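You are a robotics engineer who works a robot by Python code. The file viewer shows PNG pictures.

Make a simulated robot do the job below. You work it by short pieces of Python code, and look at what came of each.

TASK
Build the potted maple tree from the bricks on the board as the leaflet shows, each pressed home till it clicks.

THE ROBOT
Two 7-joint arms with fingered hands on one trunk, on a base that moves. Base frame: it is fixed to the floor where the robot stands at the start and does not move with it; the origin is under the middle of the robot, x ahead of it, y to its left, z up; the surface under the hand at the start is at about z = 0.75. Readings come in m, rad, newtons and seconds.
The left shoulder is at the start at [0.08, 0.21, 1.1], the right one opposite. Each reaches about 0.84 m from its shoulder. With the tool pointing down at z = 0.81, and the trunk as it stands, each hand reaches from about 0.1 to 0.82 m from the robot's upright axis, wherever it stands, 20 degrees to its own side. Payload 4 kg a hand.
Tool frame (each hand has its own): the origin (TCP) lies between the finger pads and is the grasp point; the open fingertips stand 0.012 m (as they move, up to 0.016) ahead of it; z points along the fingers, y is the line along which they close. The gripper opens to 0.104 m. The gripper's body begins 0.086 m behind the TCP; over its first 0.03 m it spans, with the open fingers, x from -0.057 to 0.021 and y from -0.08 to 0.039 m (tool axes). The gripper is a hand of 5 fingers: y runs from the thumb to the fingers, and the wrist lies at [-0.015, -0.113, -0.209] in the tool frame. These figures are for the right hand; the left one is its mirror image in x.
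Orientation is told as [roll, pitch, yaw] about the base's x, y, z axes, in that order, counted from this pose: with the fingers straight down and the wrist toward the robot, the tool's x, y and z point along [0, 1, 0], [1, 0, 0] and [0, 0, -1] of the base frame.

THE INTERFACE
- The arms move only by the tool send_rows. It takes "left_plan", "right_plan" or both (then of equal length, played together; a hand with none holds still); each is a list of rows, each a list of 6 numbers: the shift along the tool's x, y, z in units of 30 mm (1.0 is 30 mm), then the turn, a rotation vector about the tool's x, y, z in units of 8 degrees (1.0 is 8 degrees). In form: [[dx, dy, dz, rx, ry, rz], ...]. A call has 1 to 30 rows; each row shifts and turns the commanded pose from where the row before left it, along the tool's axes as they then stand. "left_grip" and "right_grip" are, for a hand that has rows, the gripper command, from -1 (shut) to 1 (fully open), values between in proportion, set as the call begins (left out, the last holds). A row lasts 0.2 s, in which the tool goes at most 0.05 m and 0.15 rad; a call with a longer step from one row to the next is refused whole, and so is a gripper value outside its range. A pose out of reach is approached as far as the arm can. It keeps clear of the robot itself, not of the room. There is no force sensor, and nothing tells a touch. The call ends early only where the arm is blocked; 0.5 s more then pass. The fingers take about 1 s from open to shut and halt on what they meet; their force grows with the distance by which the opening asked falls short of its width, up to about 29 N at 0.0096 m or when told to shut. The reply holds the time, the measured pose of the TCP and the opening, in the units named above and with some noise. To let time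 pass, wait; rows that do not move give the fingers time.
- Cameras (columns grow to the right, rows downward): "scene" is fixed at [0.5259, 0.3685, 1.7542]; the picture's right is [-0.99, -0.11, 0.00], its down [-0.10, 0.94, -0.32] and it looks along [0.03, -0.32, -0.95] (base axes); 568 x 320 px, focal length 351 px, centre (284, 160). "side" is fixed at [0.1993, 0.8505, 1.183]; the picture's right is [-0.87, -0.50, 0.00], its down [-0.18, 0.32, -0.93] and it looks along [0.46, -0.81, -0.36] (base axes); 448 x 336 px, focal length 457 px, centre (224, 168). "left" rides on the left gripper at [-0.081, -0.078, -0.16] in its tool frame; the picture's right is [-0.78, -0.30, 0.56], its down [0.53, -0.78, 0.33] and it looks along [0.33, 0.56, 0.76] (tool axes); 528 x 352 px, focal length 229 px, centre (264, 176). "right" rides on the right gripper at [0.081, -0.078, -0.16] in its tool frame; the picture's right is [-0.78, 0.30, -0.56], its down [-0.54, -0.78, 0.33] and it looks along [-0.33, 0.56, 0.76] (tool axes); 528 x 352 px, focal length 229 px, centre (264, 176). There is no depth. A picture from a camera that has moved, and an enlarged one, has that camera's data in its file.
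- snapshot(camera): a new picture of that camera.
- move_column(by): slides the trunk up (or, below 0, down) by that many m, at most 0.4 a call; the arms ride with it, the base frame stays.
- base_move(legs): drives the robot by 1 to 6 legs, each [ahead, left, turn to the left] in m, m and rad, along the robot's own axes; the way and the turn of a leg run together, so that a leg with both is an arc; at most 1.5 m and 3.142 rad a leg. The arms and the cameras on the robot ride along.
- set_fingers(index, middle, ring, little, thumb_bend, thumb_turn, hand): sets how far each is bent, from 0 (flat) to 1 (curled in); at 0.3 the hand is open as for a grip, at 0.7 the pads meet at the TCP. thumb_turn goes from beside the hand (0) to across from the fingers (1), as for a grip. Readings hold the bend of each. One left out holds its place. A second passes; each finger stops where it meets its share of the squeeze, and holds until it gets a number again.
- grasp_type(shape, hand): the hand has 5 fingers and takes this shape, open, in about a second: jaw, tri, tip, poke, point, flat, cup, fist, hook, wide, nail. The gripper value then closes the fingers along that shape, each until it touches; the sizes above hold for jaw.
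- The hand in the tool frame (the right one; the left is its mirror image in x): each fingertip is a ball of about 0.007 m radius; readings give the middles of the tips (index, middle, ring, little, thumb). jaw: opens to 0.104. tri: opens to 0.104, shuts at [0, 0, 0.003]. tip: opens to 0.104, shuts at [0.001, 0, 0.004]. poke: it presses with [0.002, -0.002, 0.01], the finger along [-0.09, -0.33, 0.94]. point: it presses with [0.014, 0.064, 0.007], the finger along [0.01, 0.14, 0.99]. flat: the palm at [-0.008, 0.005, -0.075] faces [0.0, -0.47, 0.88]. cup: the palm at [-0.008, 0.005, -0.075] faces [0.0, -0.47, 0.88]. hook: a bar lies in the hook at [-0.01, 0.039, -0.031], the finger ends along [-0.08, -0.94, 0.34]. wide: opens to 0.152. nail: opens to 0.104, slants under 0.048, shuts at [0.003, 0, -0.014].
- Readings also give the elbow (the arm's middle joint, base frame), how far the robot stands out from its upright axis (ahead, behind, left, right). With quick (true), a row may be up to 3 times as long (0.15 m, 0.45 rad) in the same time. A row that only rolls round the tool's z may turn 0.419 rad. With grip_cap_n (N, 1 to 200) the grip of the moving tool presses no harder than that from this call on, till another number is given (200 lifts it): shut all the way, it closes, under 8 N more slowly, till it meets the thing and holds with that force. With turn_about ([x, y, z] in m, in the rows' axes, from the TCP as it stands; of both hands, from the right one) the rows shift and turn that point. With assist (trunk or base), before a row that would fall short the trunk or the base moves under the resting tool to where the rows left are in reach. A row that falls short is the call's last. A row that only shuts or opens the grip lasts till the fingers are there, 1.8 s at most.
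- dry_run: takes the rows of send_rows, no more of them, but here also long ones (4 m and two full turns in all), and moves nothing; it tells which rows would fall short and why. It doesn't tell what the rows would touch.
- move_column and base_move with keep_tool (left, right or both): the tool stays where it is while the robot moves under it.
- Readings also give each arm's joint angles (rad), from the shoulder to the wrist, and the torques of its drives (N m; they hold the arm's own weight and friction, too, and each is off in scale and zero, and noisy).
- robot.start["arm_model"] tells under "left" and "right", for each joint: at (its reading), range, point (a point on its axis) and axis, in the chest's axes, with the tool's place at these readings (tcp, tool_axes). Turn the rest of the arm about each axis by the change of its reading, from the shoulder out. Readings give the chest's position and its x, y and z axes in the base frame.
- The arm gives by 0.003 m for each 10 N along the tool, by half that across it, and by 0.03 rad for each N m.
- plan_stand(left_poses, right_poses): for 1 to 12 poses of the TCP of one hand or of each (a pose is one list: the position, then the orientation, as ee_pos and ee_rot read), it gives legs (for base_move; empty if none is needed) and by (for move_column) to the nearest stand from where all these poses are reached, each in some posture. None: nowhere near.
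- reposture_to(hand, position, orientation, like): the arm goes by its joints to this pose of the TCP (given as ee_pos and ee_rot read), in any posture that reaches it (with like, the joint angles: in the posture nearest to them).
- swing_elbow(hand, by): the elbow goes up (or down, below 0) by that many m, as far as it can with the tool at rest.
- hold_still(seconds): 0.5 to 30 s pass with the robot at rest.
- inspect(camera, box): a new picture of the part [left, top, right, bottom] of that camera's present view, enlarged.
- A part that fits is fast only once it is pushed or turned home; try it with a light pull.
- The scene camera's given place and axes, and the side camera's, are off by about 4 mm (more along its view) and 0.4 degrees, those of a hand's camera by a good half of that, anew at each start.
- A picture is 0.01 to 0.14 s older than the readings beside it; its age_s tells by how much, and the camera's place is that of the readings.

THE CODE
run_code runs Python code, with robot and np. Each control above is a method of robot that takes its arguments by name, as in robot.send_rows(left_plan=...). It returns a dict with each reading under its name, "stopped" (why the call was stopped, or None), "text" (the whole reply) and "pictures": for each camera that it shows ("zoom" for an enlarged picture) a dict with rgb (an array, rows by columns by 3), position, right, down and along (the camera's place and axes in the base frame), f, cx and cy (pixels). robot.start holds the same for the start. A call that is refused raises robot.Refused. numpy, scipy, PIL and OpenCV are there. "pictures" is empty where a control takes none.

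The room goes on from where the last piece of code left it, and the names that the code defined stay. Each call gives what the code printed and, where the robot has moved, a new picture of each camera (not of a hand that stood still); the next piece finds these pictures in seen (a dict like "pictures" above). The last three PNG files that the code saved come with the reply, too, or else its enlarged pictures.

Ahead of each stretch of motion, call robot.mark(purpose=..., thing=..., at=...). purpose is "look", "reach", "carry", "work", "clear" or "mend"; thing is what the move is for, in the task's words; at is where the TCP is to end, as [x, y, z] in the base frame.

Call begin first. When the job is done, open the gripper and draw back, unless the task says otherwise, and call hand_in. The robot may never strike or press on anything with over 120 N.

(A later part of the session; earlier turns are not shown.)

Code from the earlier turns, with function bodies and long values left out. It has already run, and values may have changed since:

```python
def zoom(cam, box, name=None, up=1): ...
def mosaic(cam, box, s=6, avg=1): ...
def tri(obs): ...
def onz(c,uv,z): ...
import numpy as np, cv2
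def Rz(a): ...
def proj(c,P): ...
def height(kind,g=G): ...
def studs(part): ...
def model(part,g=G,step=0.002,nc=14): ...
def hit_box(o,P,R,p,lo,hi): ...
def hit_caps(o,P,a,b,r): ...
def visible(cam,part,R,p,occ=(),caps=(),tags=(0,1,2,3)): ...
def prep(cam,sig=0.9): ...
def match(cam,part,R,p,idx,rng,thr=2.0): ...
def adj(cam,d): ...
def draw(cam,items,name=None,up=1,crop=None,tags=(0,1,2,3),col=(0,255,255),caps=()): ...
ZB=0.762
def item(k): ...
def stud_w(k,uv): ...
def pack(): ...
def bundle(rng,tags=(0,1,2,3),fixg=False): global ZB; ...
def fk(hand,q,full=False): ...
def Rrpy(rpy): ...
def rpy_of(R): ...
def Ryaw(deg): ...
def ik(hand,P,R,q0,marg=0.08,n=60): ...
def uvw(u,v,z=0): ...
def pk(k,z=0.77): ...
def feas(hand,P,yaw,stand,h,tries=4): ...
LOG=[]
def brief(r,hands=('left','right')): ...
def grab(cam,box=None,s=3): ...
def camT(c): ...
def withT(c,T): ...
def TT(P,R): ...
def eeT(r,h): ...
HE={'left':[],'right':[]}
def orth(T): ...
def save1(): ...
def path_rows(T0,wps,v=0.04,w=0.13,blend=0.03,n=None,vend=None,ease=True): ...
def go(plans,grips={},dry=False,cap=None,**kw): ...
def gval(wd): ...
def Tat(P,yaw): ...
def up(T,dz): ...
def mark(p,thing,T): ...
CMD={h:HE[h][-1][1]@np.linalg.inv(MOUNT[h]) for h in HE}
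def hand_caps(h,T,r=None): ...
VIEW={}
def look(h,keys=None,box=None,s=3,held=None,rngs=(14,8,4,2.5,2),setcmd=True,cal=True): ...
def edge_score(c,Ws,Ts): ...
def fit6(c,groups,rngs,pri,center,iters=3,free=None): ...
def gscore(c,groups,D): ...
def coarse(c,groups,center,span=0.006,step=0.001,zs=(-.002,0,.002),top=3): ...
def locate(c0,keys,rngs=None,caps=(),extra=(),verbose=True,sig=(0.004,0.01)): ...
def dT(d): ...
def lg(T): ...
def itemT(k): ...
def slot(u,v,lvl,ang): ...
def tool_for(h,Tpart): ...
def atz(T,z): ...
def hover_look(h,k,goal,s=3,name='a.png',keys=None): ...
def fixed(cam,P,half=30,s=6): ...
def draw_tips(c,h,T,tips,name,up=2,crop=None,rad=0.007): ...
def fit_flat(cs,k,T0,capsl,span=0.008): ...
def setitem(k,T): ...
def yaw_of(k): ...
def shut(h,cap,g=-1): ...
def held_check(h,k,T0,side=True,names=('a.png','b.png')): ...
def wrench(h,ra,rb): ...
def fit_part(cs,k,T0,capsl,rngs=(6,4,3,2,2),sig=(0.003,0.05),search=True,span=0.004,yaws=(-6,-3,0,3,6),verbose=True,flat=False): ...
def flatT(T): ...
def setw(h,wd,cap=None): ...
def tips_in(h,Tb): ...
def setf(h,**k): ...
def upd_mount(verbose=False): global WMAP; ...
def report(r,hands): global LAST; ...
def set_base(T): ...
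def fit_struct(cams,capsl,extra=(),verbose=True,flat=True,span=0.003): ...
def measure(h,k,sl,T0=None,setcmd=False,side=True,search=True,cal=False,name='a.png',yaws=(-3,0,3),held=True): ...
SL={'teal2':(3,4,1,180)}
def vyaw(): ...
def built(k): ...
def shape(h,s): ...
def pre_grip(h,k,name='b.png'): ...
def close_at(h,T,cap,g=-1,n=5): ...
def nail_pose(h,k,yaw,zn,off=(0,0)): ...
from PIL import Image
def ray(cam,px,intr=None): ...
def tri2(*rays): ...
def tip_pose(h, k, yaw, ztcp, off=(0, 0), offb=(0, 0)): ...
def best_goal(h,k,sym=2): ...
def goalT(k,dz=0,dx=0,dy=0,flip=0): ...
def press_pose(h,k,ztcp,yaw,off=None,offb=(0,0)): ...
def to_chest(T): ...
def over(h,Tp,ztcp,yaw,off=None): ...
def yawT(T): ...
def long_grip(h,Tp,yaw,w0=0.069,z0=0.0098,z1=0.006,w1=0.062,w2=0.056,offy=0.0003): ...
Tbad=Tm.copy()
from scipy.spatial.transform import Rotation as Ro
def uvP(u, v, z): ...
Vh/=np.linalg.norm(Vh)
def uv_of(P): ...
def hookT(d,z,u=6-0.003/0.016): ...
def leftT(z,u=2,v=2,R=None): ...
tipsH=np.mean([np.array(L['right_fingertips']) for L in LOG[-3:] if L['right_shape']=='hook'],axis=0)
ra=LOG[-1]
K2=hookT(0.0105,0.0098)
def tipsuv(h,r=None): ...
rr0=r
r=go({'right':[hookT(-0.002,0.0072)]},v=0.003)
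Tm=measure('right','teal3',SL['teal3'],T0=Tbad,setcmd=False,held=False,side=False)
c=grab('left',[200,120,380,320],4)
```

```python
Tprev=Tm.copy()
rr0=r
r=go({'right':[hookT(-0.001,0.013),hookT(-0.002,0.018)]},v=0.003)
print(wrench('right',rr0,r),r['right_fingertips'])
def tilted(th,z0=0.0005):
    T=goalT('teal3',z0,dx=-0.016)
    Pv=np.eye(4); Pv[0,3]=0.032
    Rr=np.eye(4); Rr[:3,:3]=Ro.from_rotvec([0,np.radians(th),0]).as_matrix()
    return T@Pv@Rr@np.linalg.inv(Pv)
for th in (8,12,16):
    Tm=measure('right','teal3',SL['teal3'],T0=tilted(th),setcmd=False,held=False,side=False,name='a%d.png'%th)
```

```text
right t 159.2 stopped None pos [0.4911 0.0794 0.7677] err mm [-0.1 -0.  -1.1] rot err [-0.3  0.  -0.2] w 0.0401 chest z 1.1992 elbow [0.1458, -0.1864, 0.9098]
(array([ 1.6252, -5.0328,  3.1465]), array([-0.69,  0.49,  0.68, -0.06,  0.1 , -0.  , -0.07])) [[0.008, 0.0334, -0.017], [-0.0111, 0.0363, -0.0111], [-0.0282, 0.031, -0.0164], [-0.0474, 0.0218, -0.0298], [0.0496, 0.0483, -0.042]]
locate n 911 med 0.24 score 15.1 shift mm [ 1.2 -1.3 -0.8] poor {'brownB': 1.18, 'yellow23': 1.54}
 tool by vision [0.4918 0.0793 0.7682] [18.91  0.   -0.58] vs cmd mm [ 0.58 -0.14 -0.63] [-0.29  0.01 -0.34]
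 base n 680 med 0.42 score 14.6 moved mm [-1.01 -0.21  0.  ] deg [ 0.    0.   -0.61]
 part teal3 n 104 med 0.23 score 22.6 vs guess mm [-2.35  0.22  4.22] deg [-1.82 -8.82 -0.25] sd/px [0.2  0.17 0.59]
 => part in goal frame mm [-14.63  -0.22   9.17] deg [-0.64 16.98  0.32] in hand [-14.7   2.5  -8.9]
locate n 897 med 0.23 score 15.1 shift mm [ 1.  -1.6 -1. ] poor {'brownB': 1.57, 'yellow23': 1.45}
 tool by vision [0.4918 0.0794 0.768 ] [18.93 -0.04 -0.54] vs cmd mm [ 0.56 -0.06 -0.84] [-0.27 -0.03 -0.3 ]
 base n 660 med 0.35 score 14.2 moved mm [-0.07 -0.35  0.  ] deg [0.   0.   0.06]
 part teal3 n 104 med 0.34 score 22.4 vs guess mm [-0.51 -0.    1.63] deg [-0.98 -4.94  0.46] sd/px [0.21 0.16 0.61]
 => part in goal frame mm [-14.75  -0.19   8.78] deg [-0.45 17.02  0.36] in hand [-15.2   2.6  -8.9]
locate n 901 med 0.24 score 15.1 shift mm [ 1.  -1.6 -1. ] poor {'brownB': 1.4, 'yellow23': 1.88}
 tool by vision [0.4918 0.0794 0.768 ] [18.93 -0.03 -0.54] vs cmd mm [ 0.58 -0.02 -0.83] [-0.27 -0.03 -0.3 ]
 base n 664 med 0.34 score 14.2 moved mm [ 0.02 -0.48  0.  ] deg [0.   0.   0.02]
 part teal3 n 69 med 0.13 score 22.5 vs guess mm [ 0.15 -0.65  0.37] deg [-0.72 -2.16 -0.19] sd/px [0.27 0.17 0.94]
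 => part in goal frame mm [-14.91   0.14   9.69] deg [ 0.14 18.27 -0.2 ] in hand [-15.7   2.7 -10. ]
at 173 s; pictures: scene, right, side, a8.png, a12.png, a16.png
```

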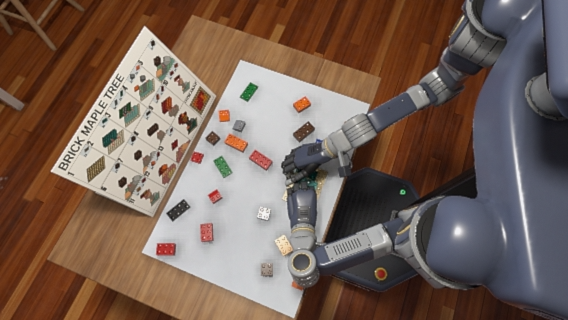

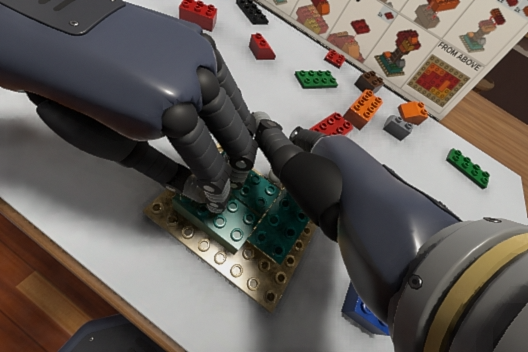

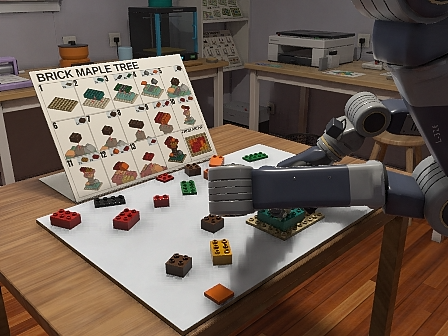

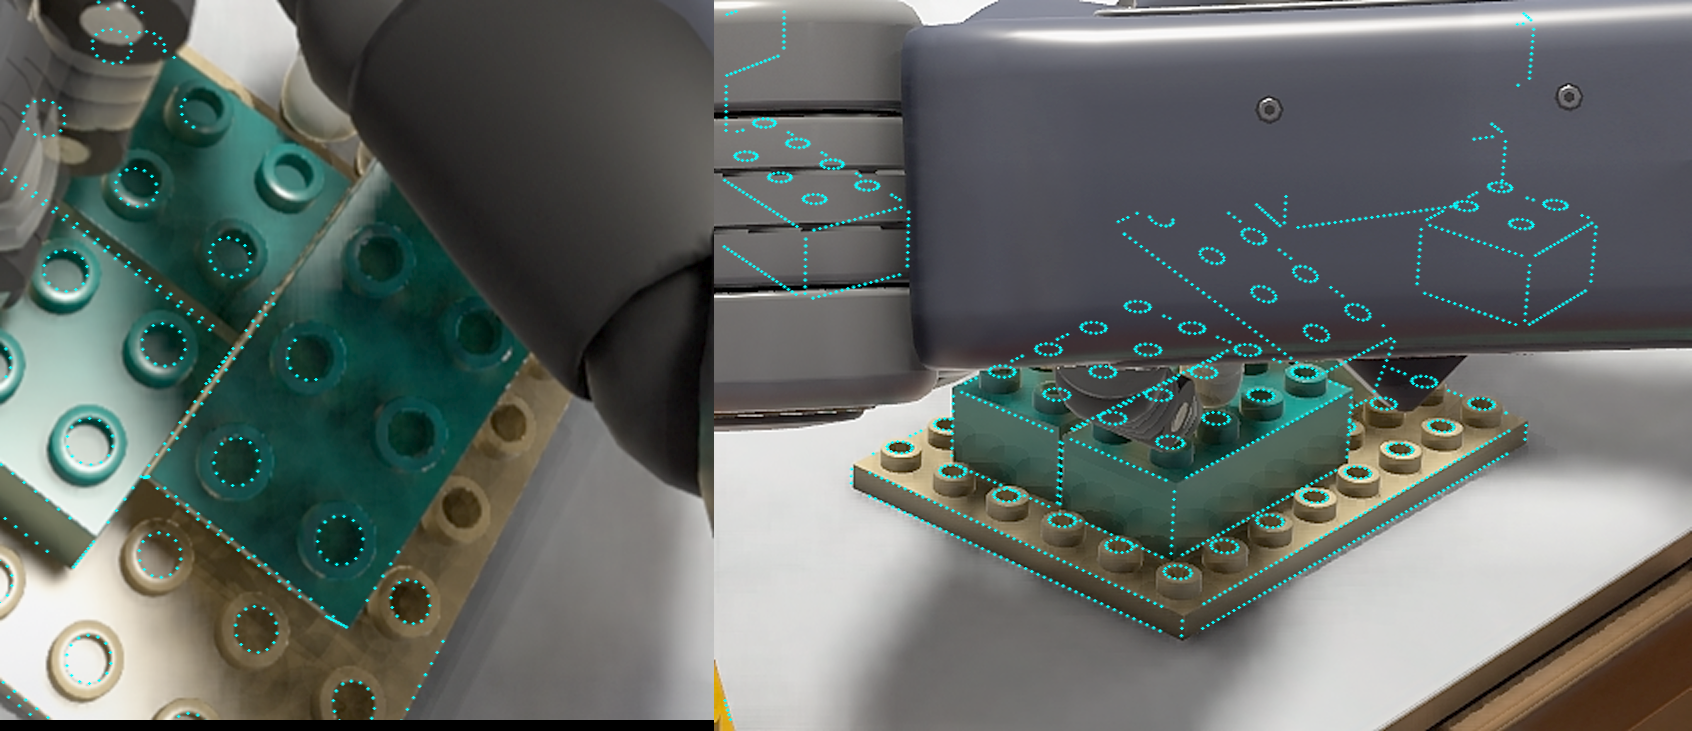

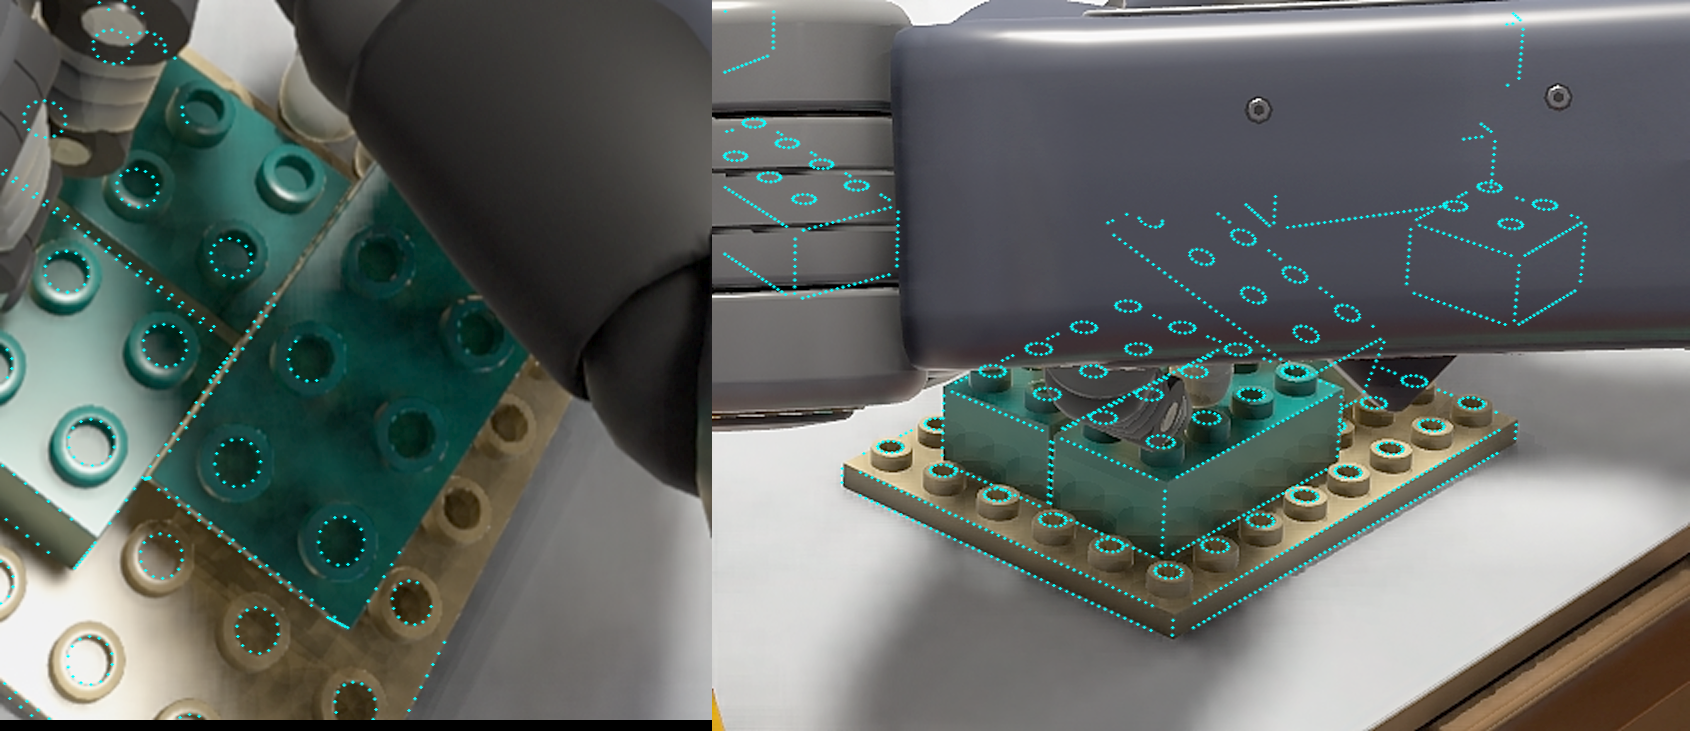

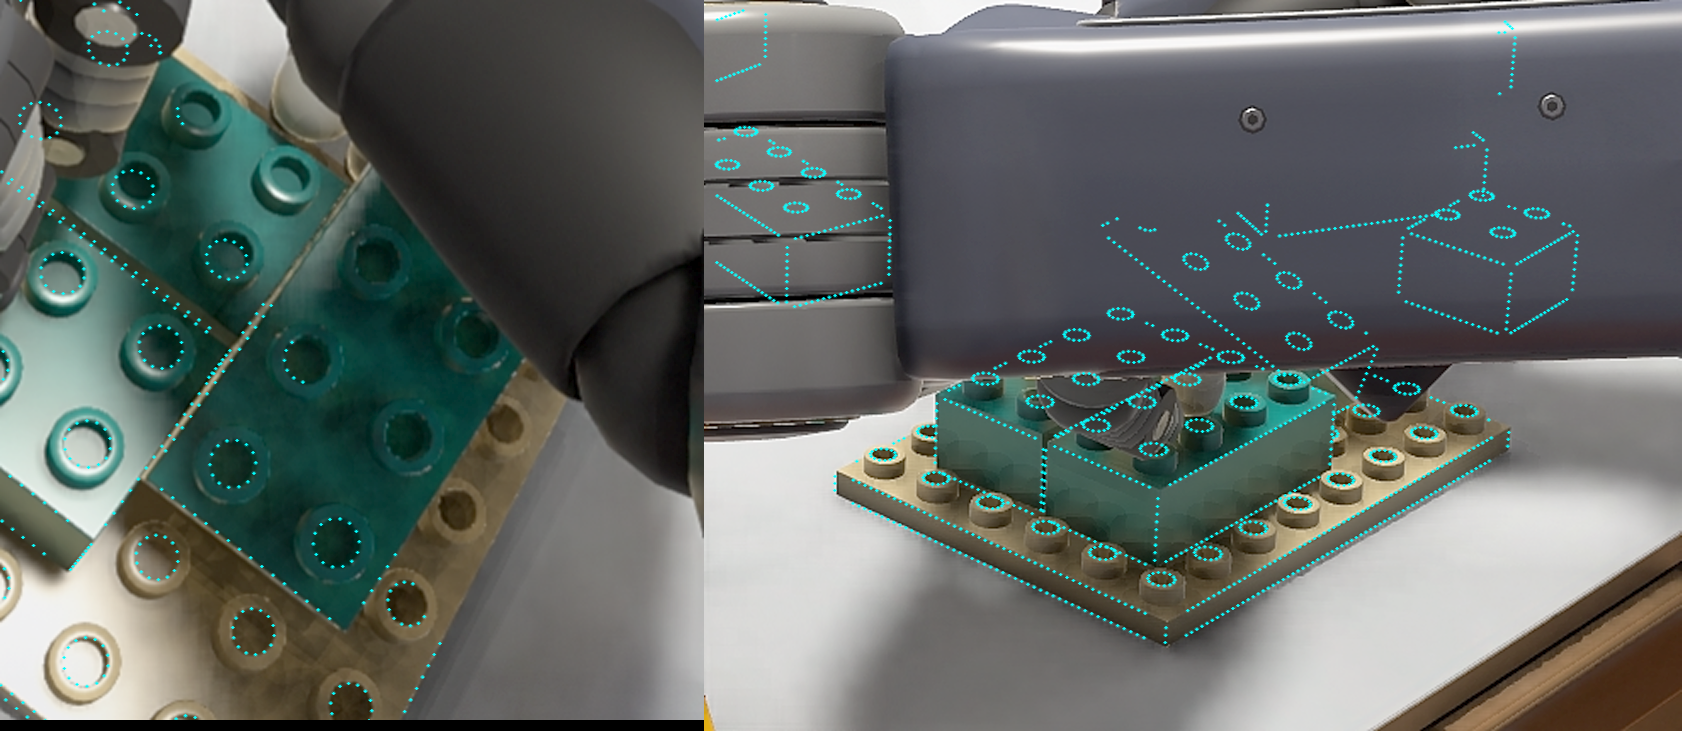

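```python
r=go({'left':[leftT(0.027,u=2.2)],'right':[hookT(-0.0045,0.025),hookT(-0.008,0.0325)]},v=0.004)
print(wrench('left',ra,r))
Tm=measure('right','teal3',SL['teal3'],T0=tilted(31),setcmd=False,held=False,side=False,name='b.png')
```

```text
left t 178.5 stopped None pos [0.4823 0.1288 0.7933] err mm [0.7 5.9 3.4] rot err [0.2 0.4 0.2] w 0.0047 chest z 1.1989 elbow [0.2045, 0.2015, 0.9224]
right t 178.5 stopped None pos [0.4846 0.0793 0.7811] err mm [ 0.6 -0.4 -2.2] rot err [-0.1  0.1 -0.3] w 0.0401 chest z 1.1989 elbow [0.143, -0.1888, 0.909]
(array([  1.6405,  -1.4333, -10.5137]), array([ 0.28,  0.29,  0.41, -0.8 ,  0.17, -0.07, -0.08]))
locate n 1023 med 0.26 score 16.2 shift mm [-0.3 -0.4 -1.2] poor {'brownB': 1.61, 'yellow23': 1.23}
 tool by vision [0.4848 0.0797 0.7817] [19.11  0.03 -0.63] vs cmd mm [ 0.74 -0.04 -1.63] [-0.09  0.03 -0.39]
 base n 653 med 0.39 score 13.7 moved mm [-0.11 -0.61  0.  ] deg [ 0.    0.   -0.04]
 part teal3 n 114 med 0.21 score 20.9 vs guess mm [-1.28  0.55  0.73] deg [ 0.98 -1.32  1.82] sd/px [0.3  0.14 0.81]
 => part in goal frame mm [-10.01  -0.81  17.71] deg [-1.78 32.    1.46] in hand [-16.2   5.1  -4.2]
at 182 s; pictures: scene, right, left, side, b.png
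```

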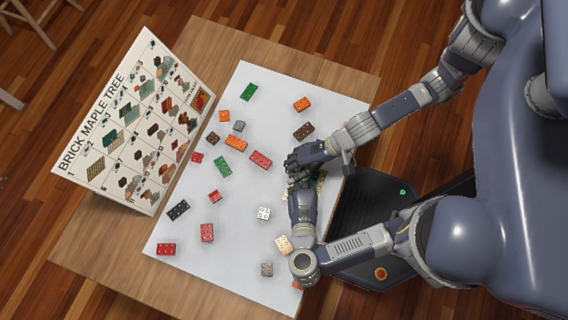

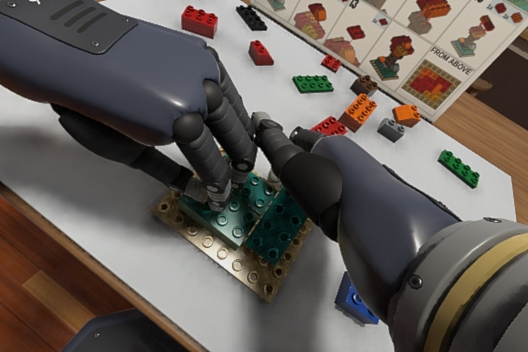

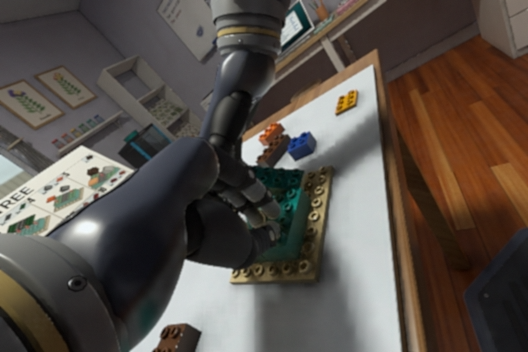

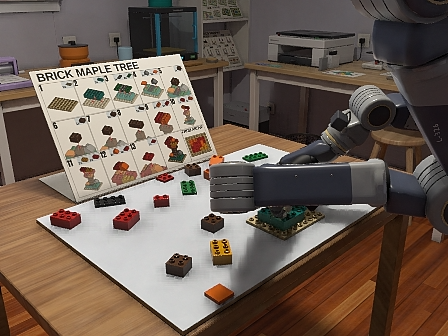

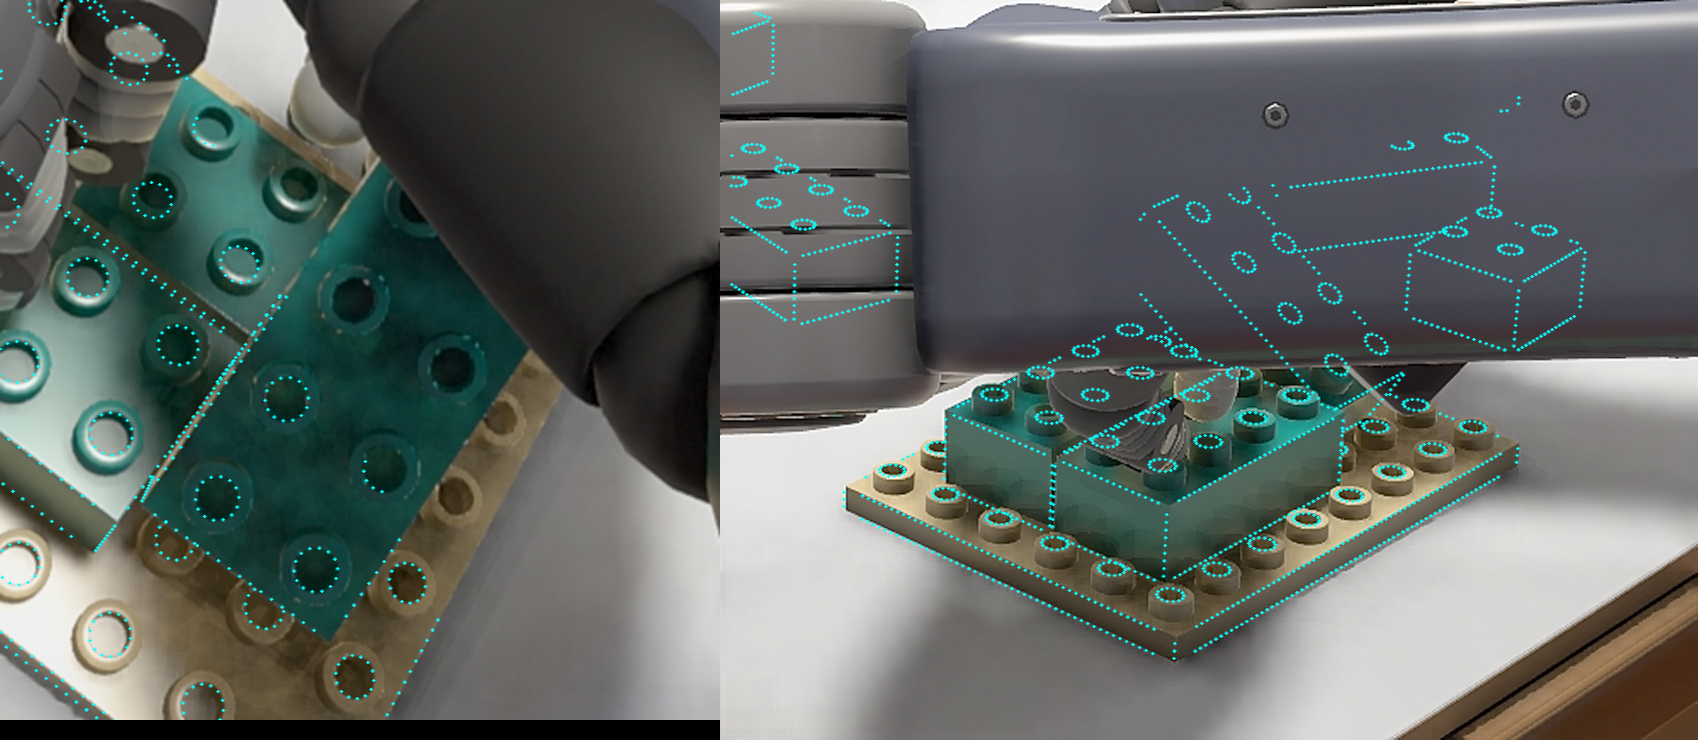

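```python
r=go({'right':[hookT(-0.0025,0.022),hookT(0.0012,0.0165),hookT(0.0045,0.0125),hookT(0.009,0.011),hookT(0.0105,0.016)]},v=0.005)
Tm=measure('right','teal3',SL['teal3'],T0=goalT('teal3',0.004,dx=-0.016),setcmd=True,held=False,side=False,name='b.png')
Tm2=fit_part([VIEW['right']],'teal2',goalT('teal2'),[[]]); print(np.round((np.linalg.inv(goalT('teal2'))@Tm2)[:3,3]*1e3,2))
```

```text
right t 187.5 stopped None pos [0.5013 0.0734 0.7657] err mm [-0.4 -0.6 -1.1] rot err [-0.2 -0.1 -0.2] w 0.0401 chest z 1.1997 elbow [0.1435, -0.1799, 0.9063]
locate n 898 med 0.24 score 15.5 shift mm [ 0.  -1.2  0.5] poor {'brownB': 1.22}
 tool by vision [0.5024 0.0736 0.7651] [19.01  0.03 -0.56] vs cmd mm [ 0.68 -0.47 -1.72] [-0.19  0.03 -0.32]
 base n 662 med 0.41 score 14.7 moved mm [-0.04 -0.42  0.  ] deg [0.   0.   0.03]
 part teal3 n 124 med 0.27 score 22.0 vs guess mm [-3.45  0.6  -0.17] deg [0.23 0.35 0.22] sd/px [0.12 0.1  0.4 ]
 => part in goal frame mm [-12.42  -0.04   3.83] deg [-0.12 -0.4   0.19] in hand [-11.4 -10.5  -5.4]
 part teal2 n 146 med 0.29 score 15.1 vs guess mm [ 0.69 -0.02 -0.05] deg [0.94 1.54 0.12] sd/px [0.19 0.05 0.37]
[ 0.17 -0.66 -0.05]
at 187 s; pictures: scene, right, side, b.png
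```

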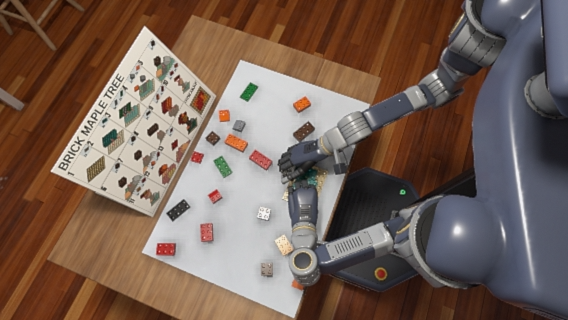

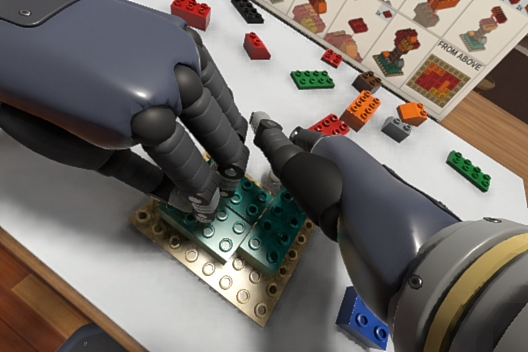

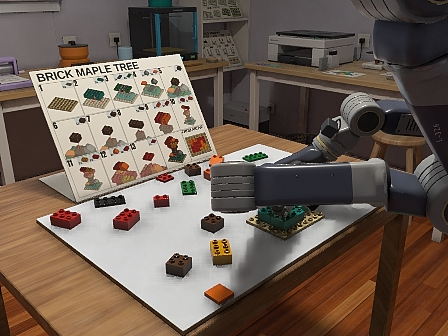

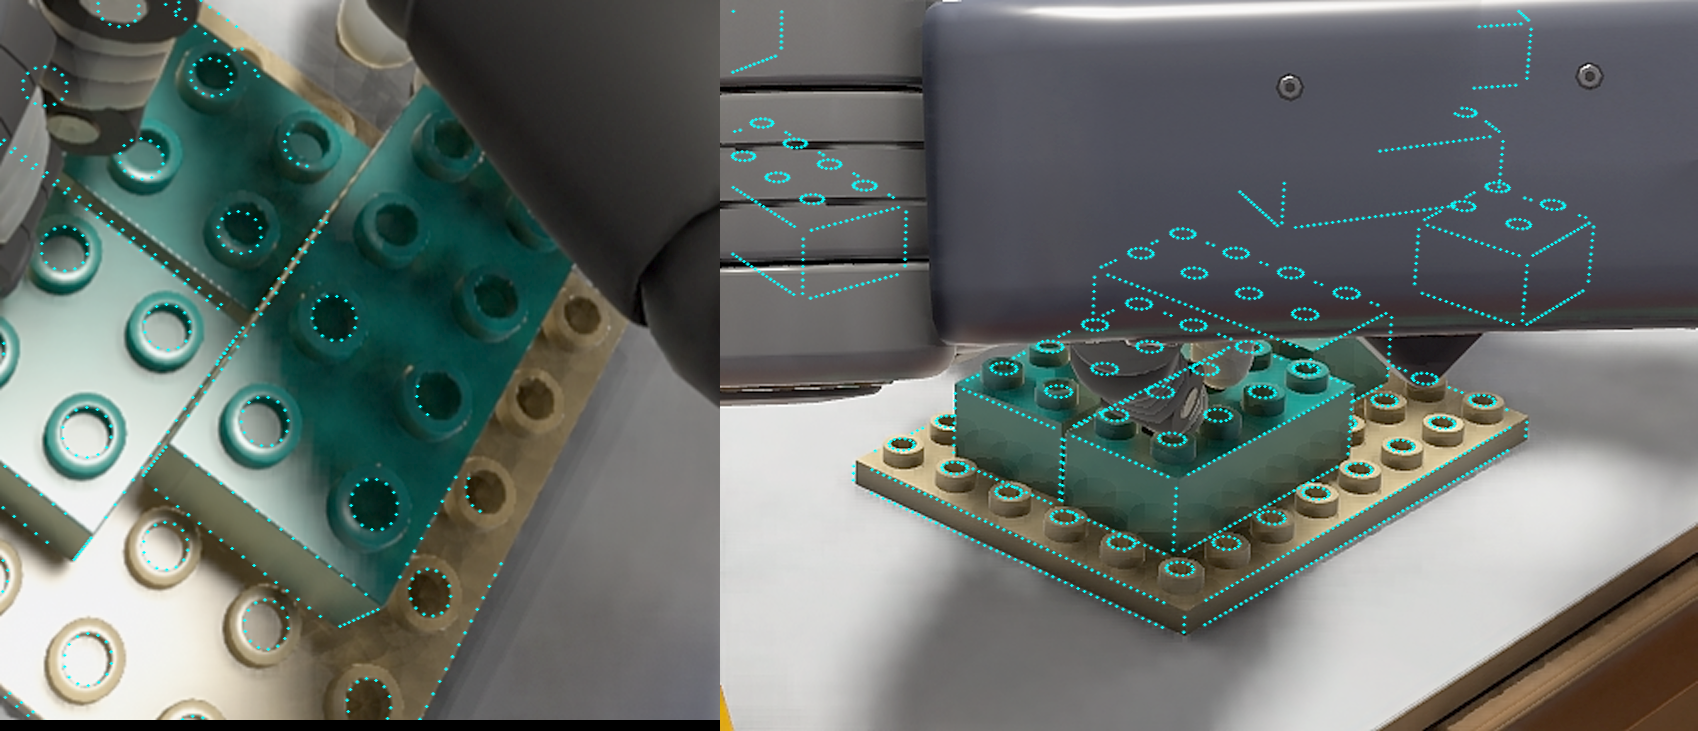

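```python
ring=np.mean([np.array(L['right_fingertips'][2]) for L in LOG[-4:]],axis=0); print(ring)
Rv=Tat([0,0,0],vyaw())[:3,:3]
Rh2=Ro.from_rotvec([0,0,np.radians(1)]).as_matrix()@Ro.from_rotvec(Vh*np.radians(19.2)).as_matrix()@Rv
def ringT(d,z,u=6+0.0022/0.016):
    T=np.eye(4); T[:3,:3]=Rh2; T[:3,3]=uvP(u,6+d/0.016,z)-Rh2@ring; return T
for t in LOG[-1]['right_fingertips']: print(np.round(uv_of((ringT(-0.009,0.0195)@np.r_[t,1])[:3]),2))
mark('mend','teal brick',ringT(-0.009,0.0195))
r=go({'right':[ringT(0.008,0.0195)]},n=3)
r=go({'right':[ringT(-0.0085,0.0195,u=6+0.0018/0.016)]},v=0.003)
Tm=measure('right','teal3',SL['teal3'],T0=goalT('teal3',0.004,dx=-0.001),setcmd=True,held=False,side=False,name='b.png')
```

```text
[-0.0282  0.0316 -0.0158]
[ 4.17  5.41 32.56]
[ 5.18  5.57 20.68]
[ 6.27  5.19 20.38]
[ 7.7   4.65 26.54]
[ 2.27  6.34 69.42]
right t 188.6 stopped None pos [0.5105 0.0868 0.7705] err mm [-0.1  1.   0.1] rot err [-0.  -0.2  0.1] w 0.0401 chest z 1.1996 elbow [0.1596, -0.1614, 0.9024]
right t 190.7 stopped None pos [0.495  0.0903 0.7696] err mm [ 0.2 -0.4 -0.8] rot err [ 0.1 -0.2  0. ] w 0.0401 chest z 1.1996 elbow [0.1563, -0.1699, 0.9009]
locate n 1193 med 0.28 score 17.8 shift mm [ 2.   0.1 -0.2] poor {}
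 tool by vision [0.4948 0.0902 0.771 ] [ 19.34   0.37 -14.7 ] vs cmd mm [-0.02 -0.52  0.53] [ 0.11 -0.17  0.01]
 base n 541 med 0.48 score 13.2 moved mm [-0.27  0.01  0.  ] deg [ 0.    0.   -0.14]
 part teal3 n 78 med 0.13 score 20.6 vs guess mm [-1.64  1.07  1.65] deg [ 0.69 -0.14 -0.11] sd/px [0.18 0.36 1.07]
 => part in goal frame mm [ 0.52 -0.64  5.65] deg [-0.7  -0.06  0.02] in hand [-27.4  -8.8  -6.8]
at 191 s; pictures: scene, right, side, b.png
```

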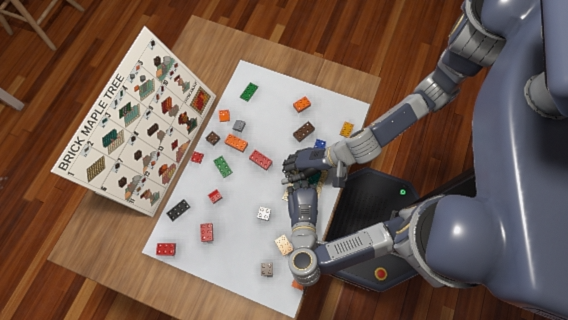

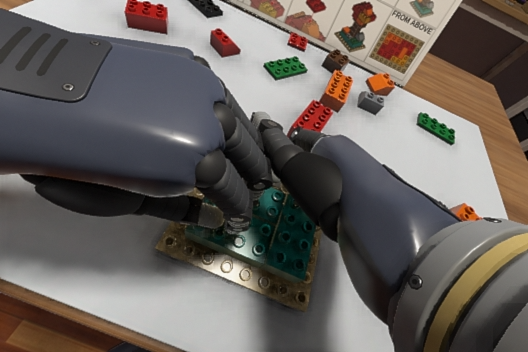

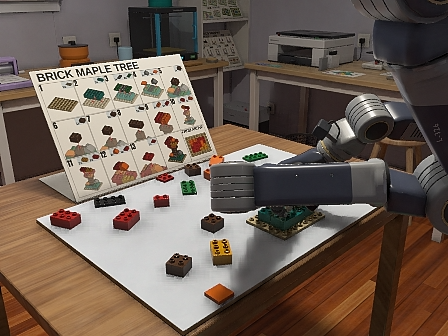

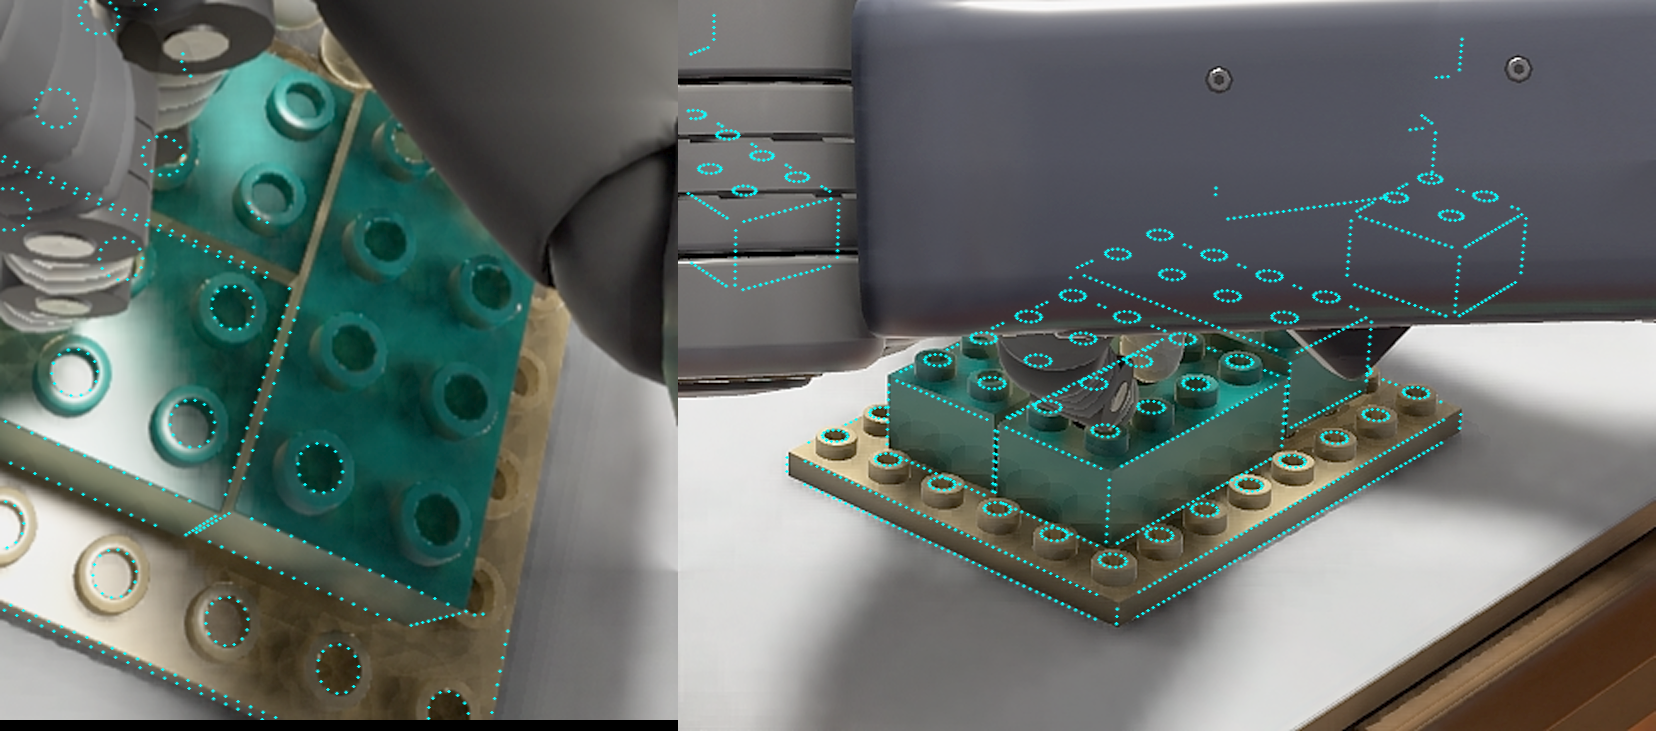

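```python
def jaw_over(h,P,z,yaw,c=(0.0015,0.002)):
    T=Tat([P[0],P[1],z],yaw)
    sx=1 if h=='left' else -1
    T[:3,3]-=T[:3,0]*c[0]*sx+T[:3,1]*c[1]
    return T
top3=ZB+0.0256
PL=jaw_over('left',uvP(6,3,0),top3+0.035,vyaw()-90)
CL=CMD['left'].copy()
TRh=tip_pose('right','green1',yaw_of('green1')-90,0.05,off=(-0.0018,0.001))
mark('clear','teal brick',TRh)
r=go({'right':[ringT(0.0,0.022),ringT(0.002,0.07),up(TRh,0.02),TRh],'left':[up(CL,0.035)]})
mark('reach','teal brick',PL)
r=go({'left':[PL]})
cl=look('left')
Tm=measure('left','teal3',SL['teal3'],T0=goalT('teal3',0.004),setcmd=True,held=False)
for k in ['teal1','teal2']:
    Tk=measure('left',k,SL[k],T0=goalT(k),setcmd=False,held=False,name='b.png')
```

```text
right t 194.3 stopped None pos [ 0.6972 -0.1926  0.8066] err mm [1.6 2.8 0.3] rot err [0.1 0.1 0.3] w 0.0401 chest z 1.1983 elbow [0.3132, -0.0554, 0.9338]
left t 194.3 stopped None pos [0.4822 0.1266 0.826 ] err mm [0.6 3.7 1.1] rot err [0.1 0.3 0.1] w 0.0032 chest z 1.1983 elbow [0.2028, 0.2048, 0.9226]
left t 196.1 stopped None pos [0.4793 0.0687 0.8151] err mm [ 0.8  1.9 -1.8] rot err [0.1 0.3 0.2] w 0.0032 chest z 1.1983 elbow [0.2835, 0.2991, 0.8971]
locate n 937 med 0.3 score 15.5 shift mm [ 1.7 -7.4 -0.5] poor {'blue': 1.47, 'teal2': 2.0}
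 tool by vision [0.4797 0.061  0.816 ] [  -0.36    0.04 -105.4 ] vs cmd mm [ 1.07 -5.75 -0.82] [0.14 0.34 0.53]
locate n 348 med 0.46 score 23.4 shift mm [ 1.5 -0.9  1.8] poor {}
 tool by vision [0.4784 0.0673 0.817 ] [  -0.8     0.48 -105.75] vs cmd mm [-1.31  6.22  0.95] [ 0.53  0.31 -0.34]
 base n 1388 med 0.51 score 13.3 moved mm [-1.66  4.38 -0.  ] deg [-0.   -0.   -0.36]
 part teal3 n 352 med 0.3 score 19.6 vs guess mm [-1.33  6.01 -0.22] deg [-0.    0.03 -0.51] sd/px [0.05 0.07 0.07]
 => part in goal frame mm [-0.06 -1.66  3.78] deg [ 0.01 -0.03 -0.15] in hand [-0.3 -2.6 50.6]
locate n 347 med 0.46 score 23.4 shift mm [ 1.4 -0.9  1.7] poor {}
 tool by vision [0.4783 0.0673 0.817 ] [  -0.79    0.47 -105.74] vs cmd mm [-0.01 -0.01 -0.02] [-0.01 -0.01  0.  ]
 base n 1736 med 0.48 score 17.4 moved mm [0.56 1.82 0.  ] deg [ 0.    0.   -0.06]
 part teal1 n 500 med 0.39 score 20.0 vs guess mm [0.49 1.85 0.14] deg [ 0.18  0.42 -0.04] sd/px [0.03 0.03 0.05]
 => part in goal frame mm [-0.01  0.09  0.14] deg [ 0.45 -0.06  0.03] in hand [-15.9 -51.   54.8]
locate n 348 med 0.47 score 23.4 shift mm [ 1.5 -0.9  1.8] poor {}
 tool by vision [0.4784 0.0673 0.817 ] [  -0.8     0.47 -105.75] vs cmd mm [ 0.01 -0.01 -0.01] [-0. -0. -0.]
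 base n 1749 med 0.48 score 17.3 moved mm [ 0.01 -0.01  0.  ] deg [ 0.    0.   -0.01]
 part teal2 n 396 med 0.32 score 21.9 vs guess mm [0.06 0.18 0.96] deg [0.87 2.66 0.13] sd/px [0.04 0.04 0.05]
 => part in goal frame mm [0.2  0.01 0.96] deg [ 2.79 -0.08  0.14] in hand [ 16.1 -50.9  53.6]
at 196 s; pictures: scene, right, left, side, a.png, b.png
```

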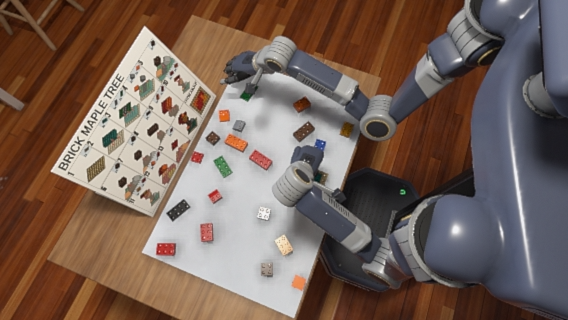

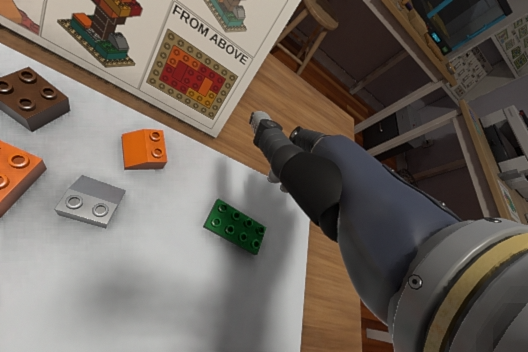

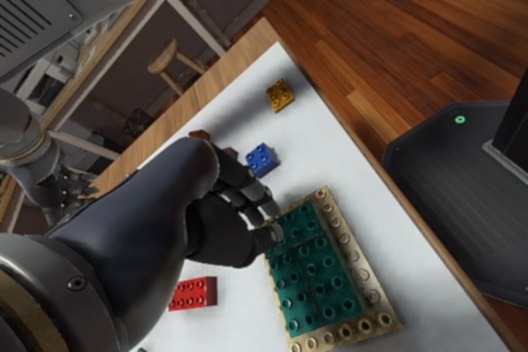

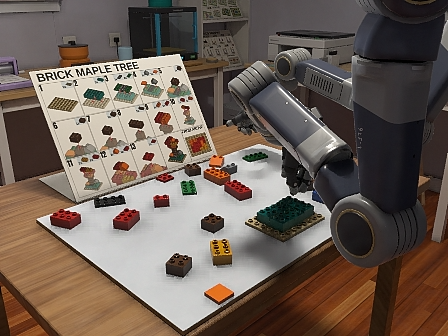

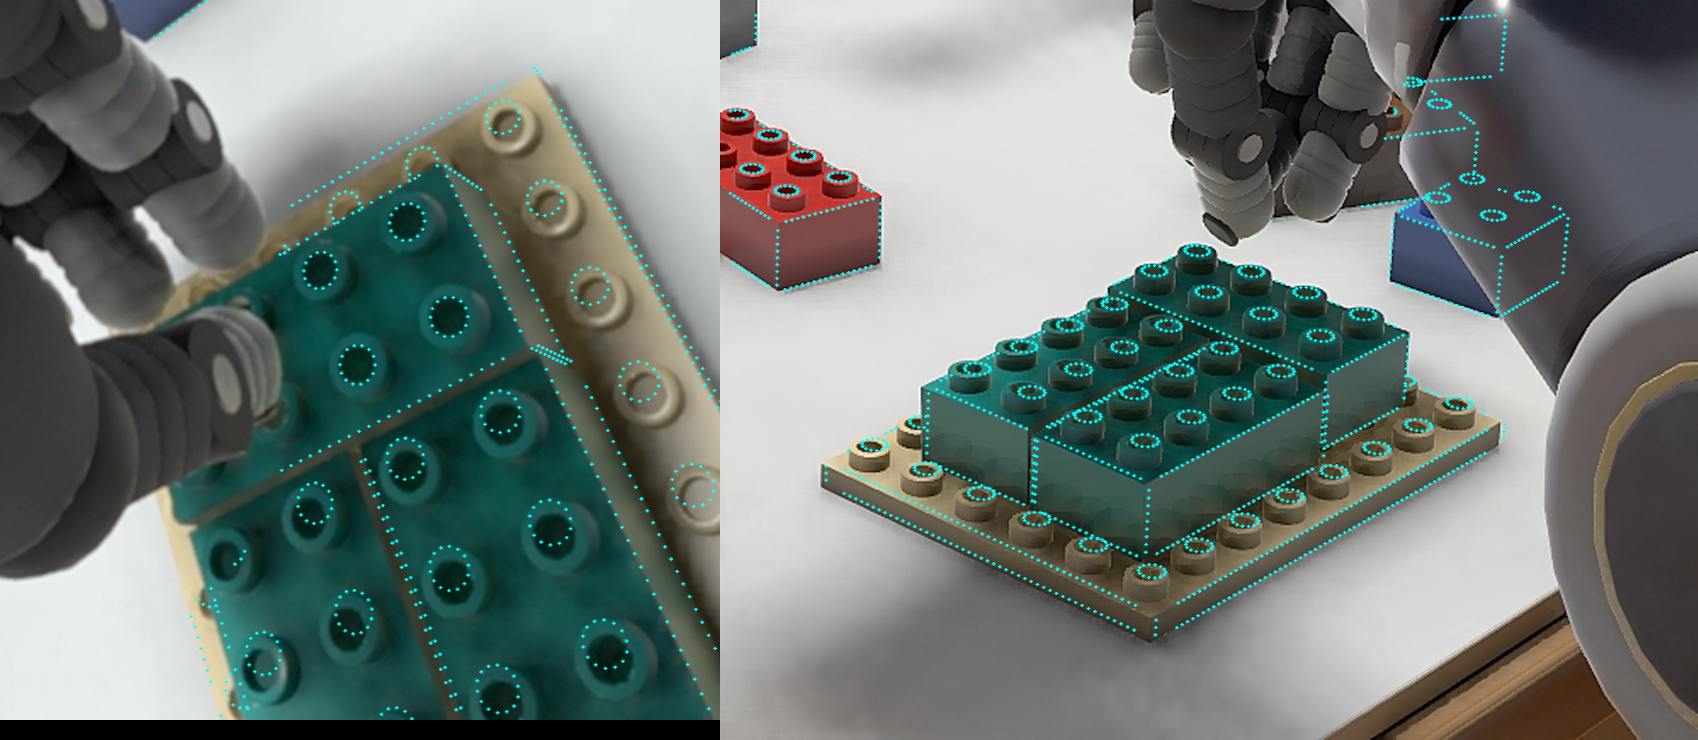

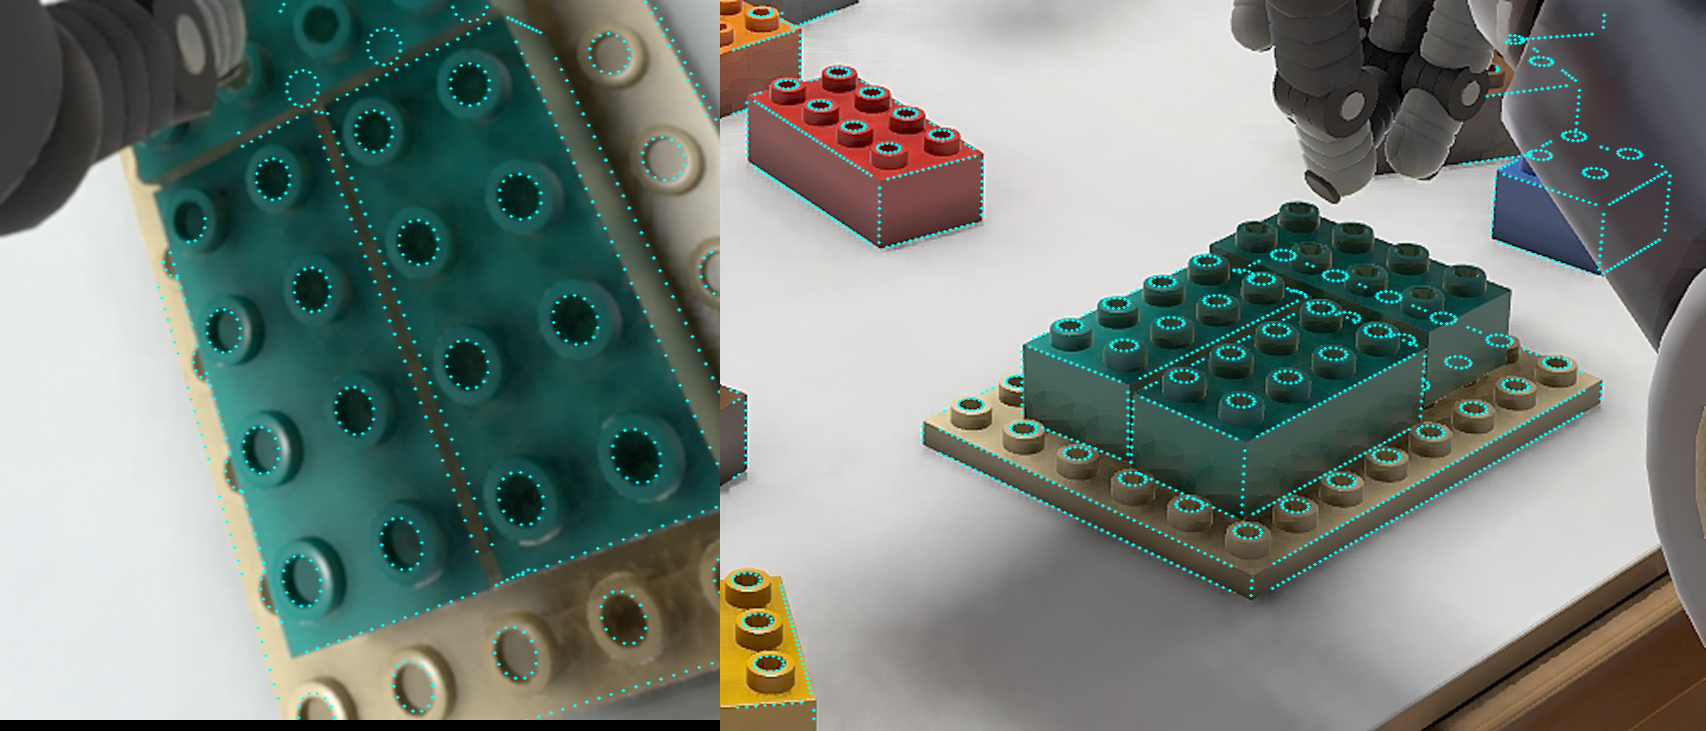

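```python
print(len(HE['left']),len(HE['right']), type(HE['left'][-1]))
HE['left'].pop()
Tm=measure('left','teal3',SL['teal3'],T0=goalT('teal3',0.004),setcmd=True,held=False)
P1=jaw_over('left',uvP(6,3,0),top3+0.022,vyaw()-90); P2=jaw_over('left',uvP(6,3,0),top3+0.0045,vyaw()-90)
mark('work','teal brick',P2)
ra=LOG[-1]
r=go({'left':[P1,P2]},v=0.005)
print(wrench('left',ra,r),r['left_fingertips'])
Tm=measure('left','teal3',SL['teal3'],T0=goalT('teal3',0.0005),setcmd=False,held=False)
```

```text
5 20 <class 'tuple'>
locate n 337 med 0.47 score 23.4 shift mm [ 1.9 -2.3  1.6] poor {}
 tool by vision [0.4784 0.0673 0.8169] [  -0.8     0.45 -105.75] vs cmd mm [ 0.03  0.01 -0.09] [-0.03  0.01 -0.  ]
 base n 1623 med 0.46 score 18.7 moved mm [-0.01  0.02  0.  ] deg [ 0.  0. -0.]
 part teal3 n 351 med 0.29 score 21.0 vs guess mm [-0.01 -0.21 -0.2 ] deg [-0.01  0.04 -0.1 ] sd/px [0.04 0.07 0.06]
 => part in goal frame mm [-0.06  0.21  3.8 ] deg [ 0.02 -0.04 -0.09] in hand [-0.4 -2.7 50.5]
left t 197.9 stopped None pos [0.4773 0.0705 0.7957] err mm [ 0.1 -2.6  9.3] rot err [-1.4 -0.3 -0.3] w 0.0036 chest z 1.1999 elbow [0.2581, 0.2864, 0.8988]
(array([  1.2851,   1.8928, -25.8854]), array([ 0.22,  0.83,  0.06, -0.54,  0.1 ,  0.02,  0.06])) [[-0.006, 0.0098, 0.0033], [0.0109, 0.0082, 0.0024], [0.0274, 0.0092, 0.0003], [0.0424, 0.0121, -0.0121], [0.0017, -0.0097, 0.0024]]
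locate n 301 med 0.46 score 22.6 shift mm [ 2.1 -0.4  1.1] poor {}
 tool by vision [0.4763 0.0703 0.7948] [   0.47   -0.99 -106.67] vs cmd mm [-0.94 -2.74  8.47] [-1.08 -0.17 -0.3 ]
 base n 1514 med 0.37 score 18.0 moved mm [0.03 0.1  0.  ] deg [ 0.    0.   -0.05]
 part teal3 n 229 med 0.23 score 17.4 vs guess mm [-0.01 -0.09 -0.43] deg [-0.2   0.15 -0.33] sd/px [0.05 0.12 0.1 ]
 => part in goal frame mm [-0.04  0.2   0.07] deg [ 0.24 -0.08 -0.28] in hand [ 1.4 -1.4 32.1]
at 198 s; pictures: scene, left, side, a.png
```

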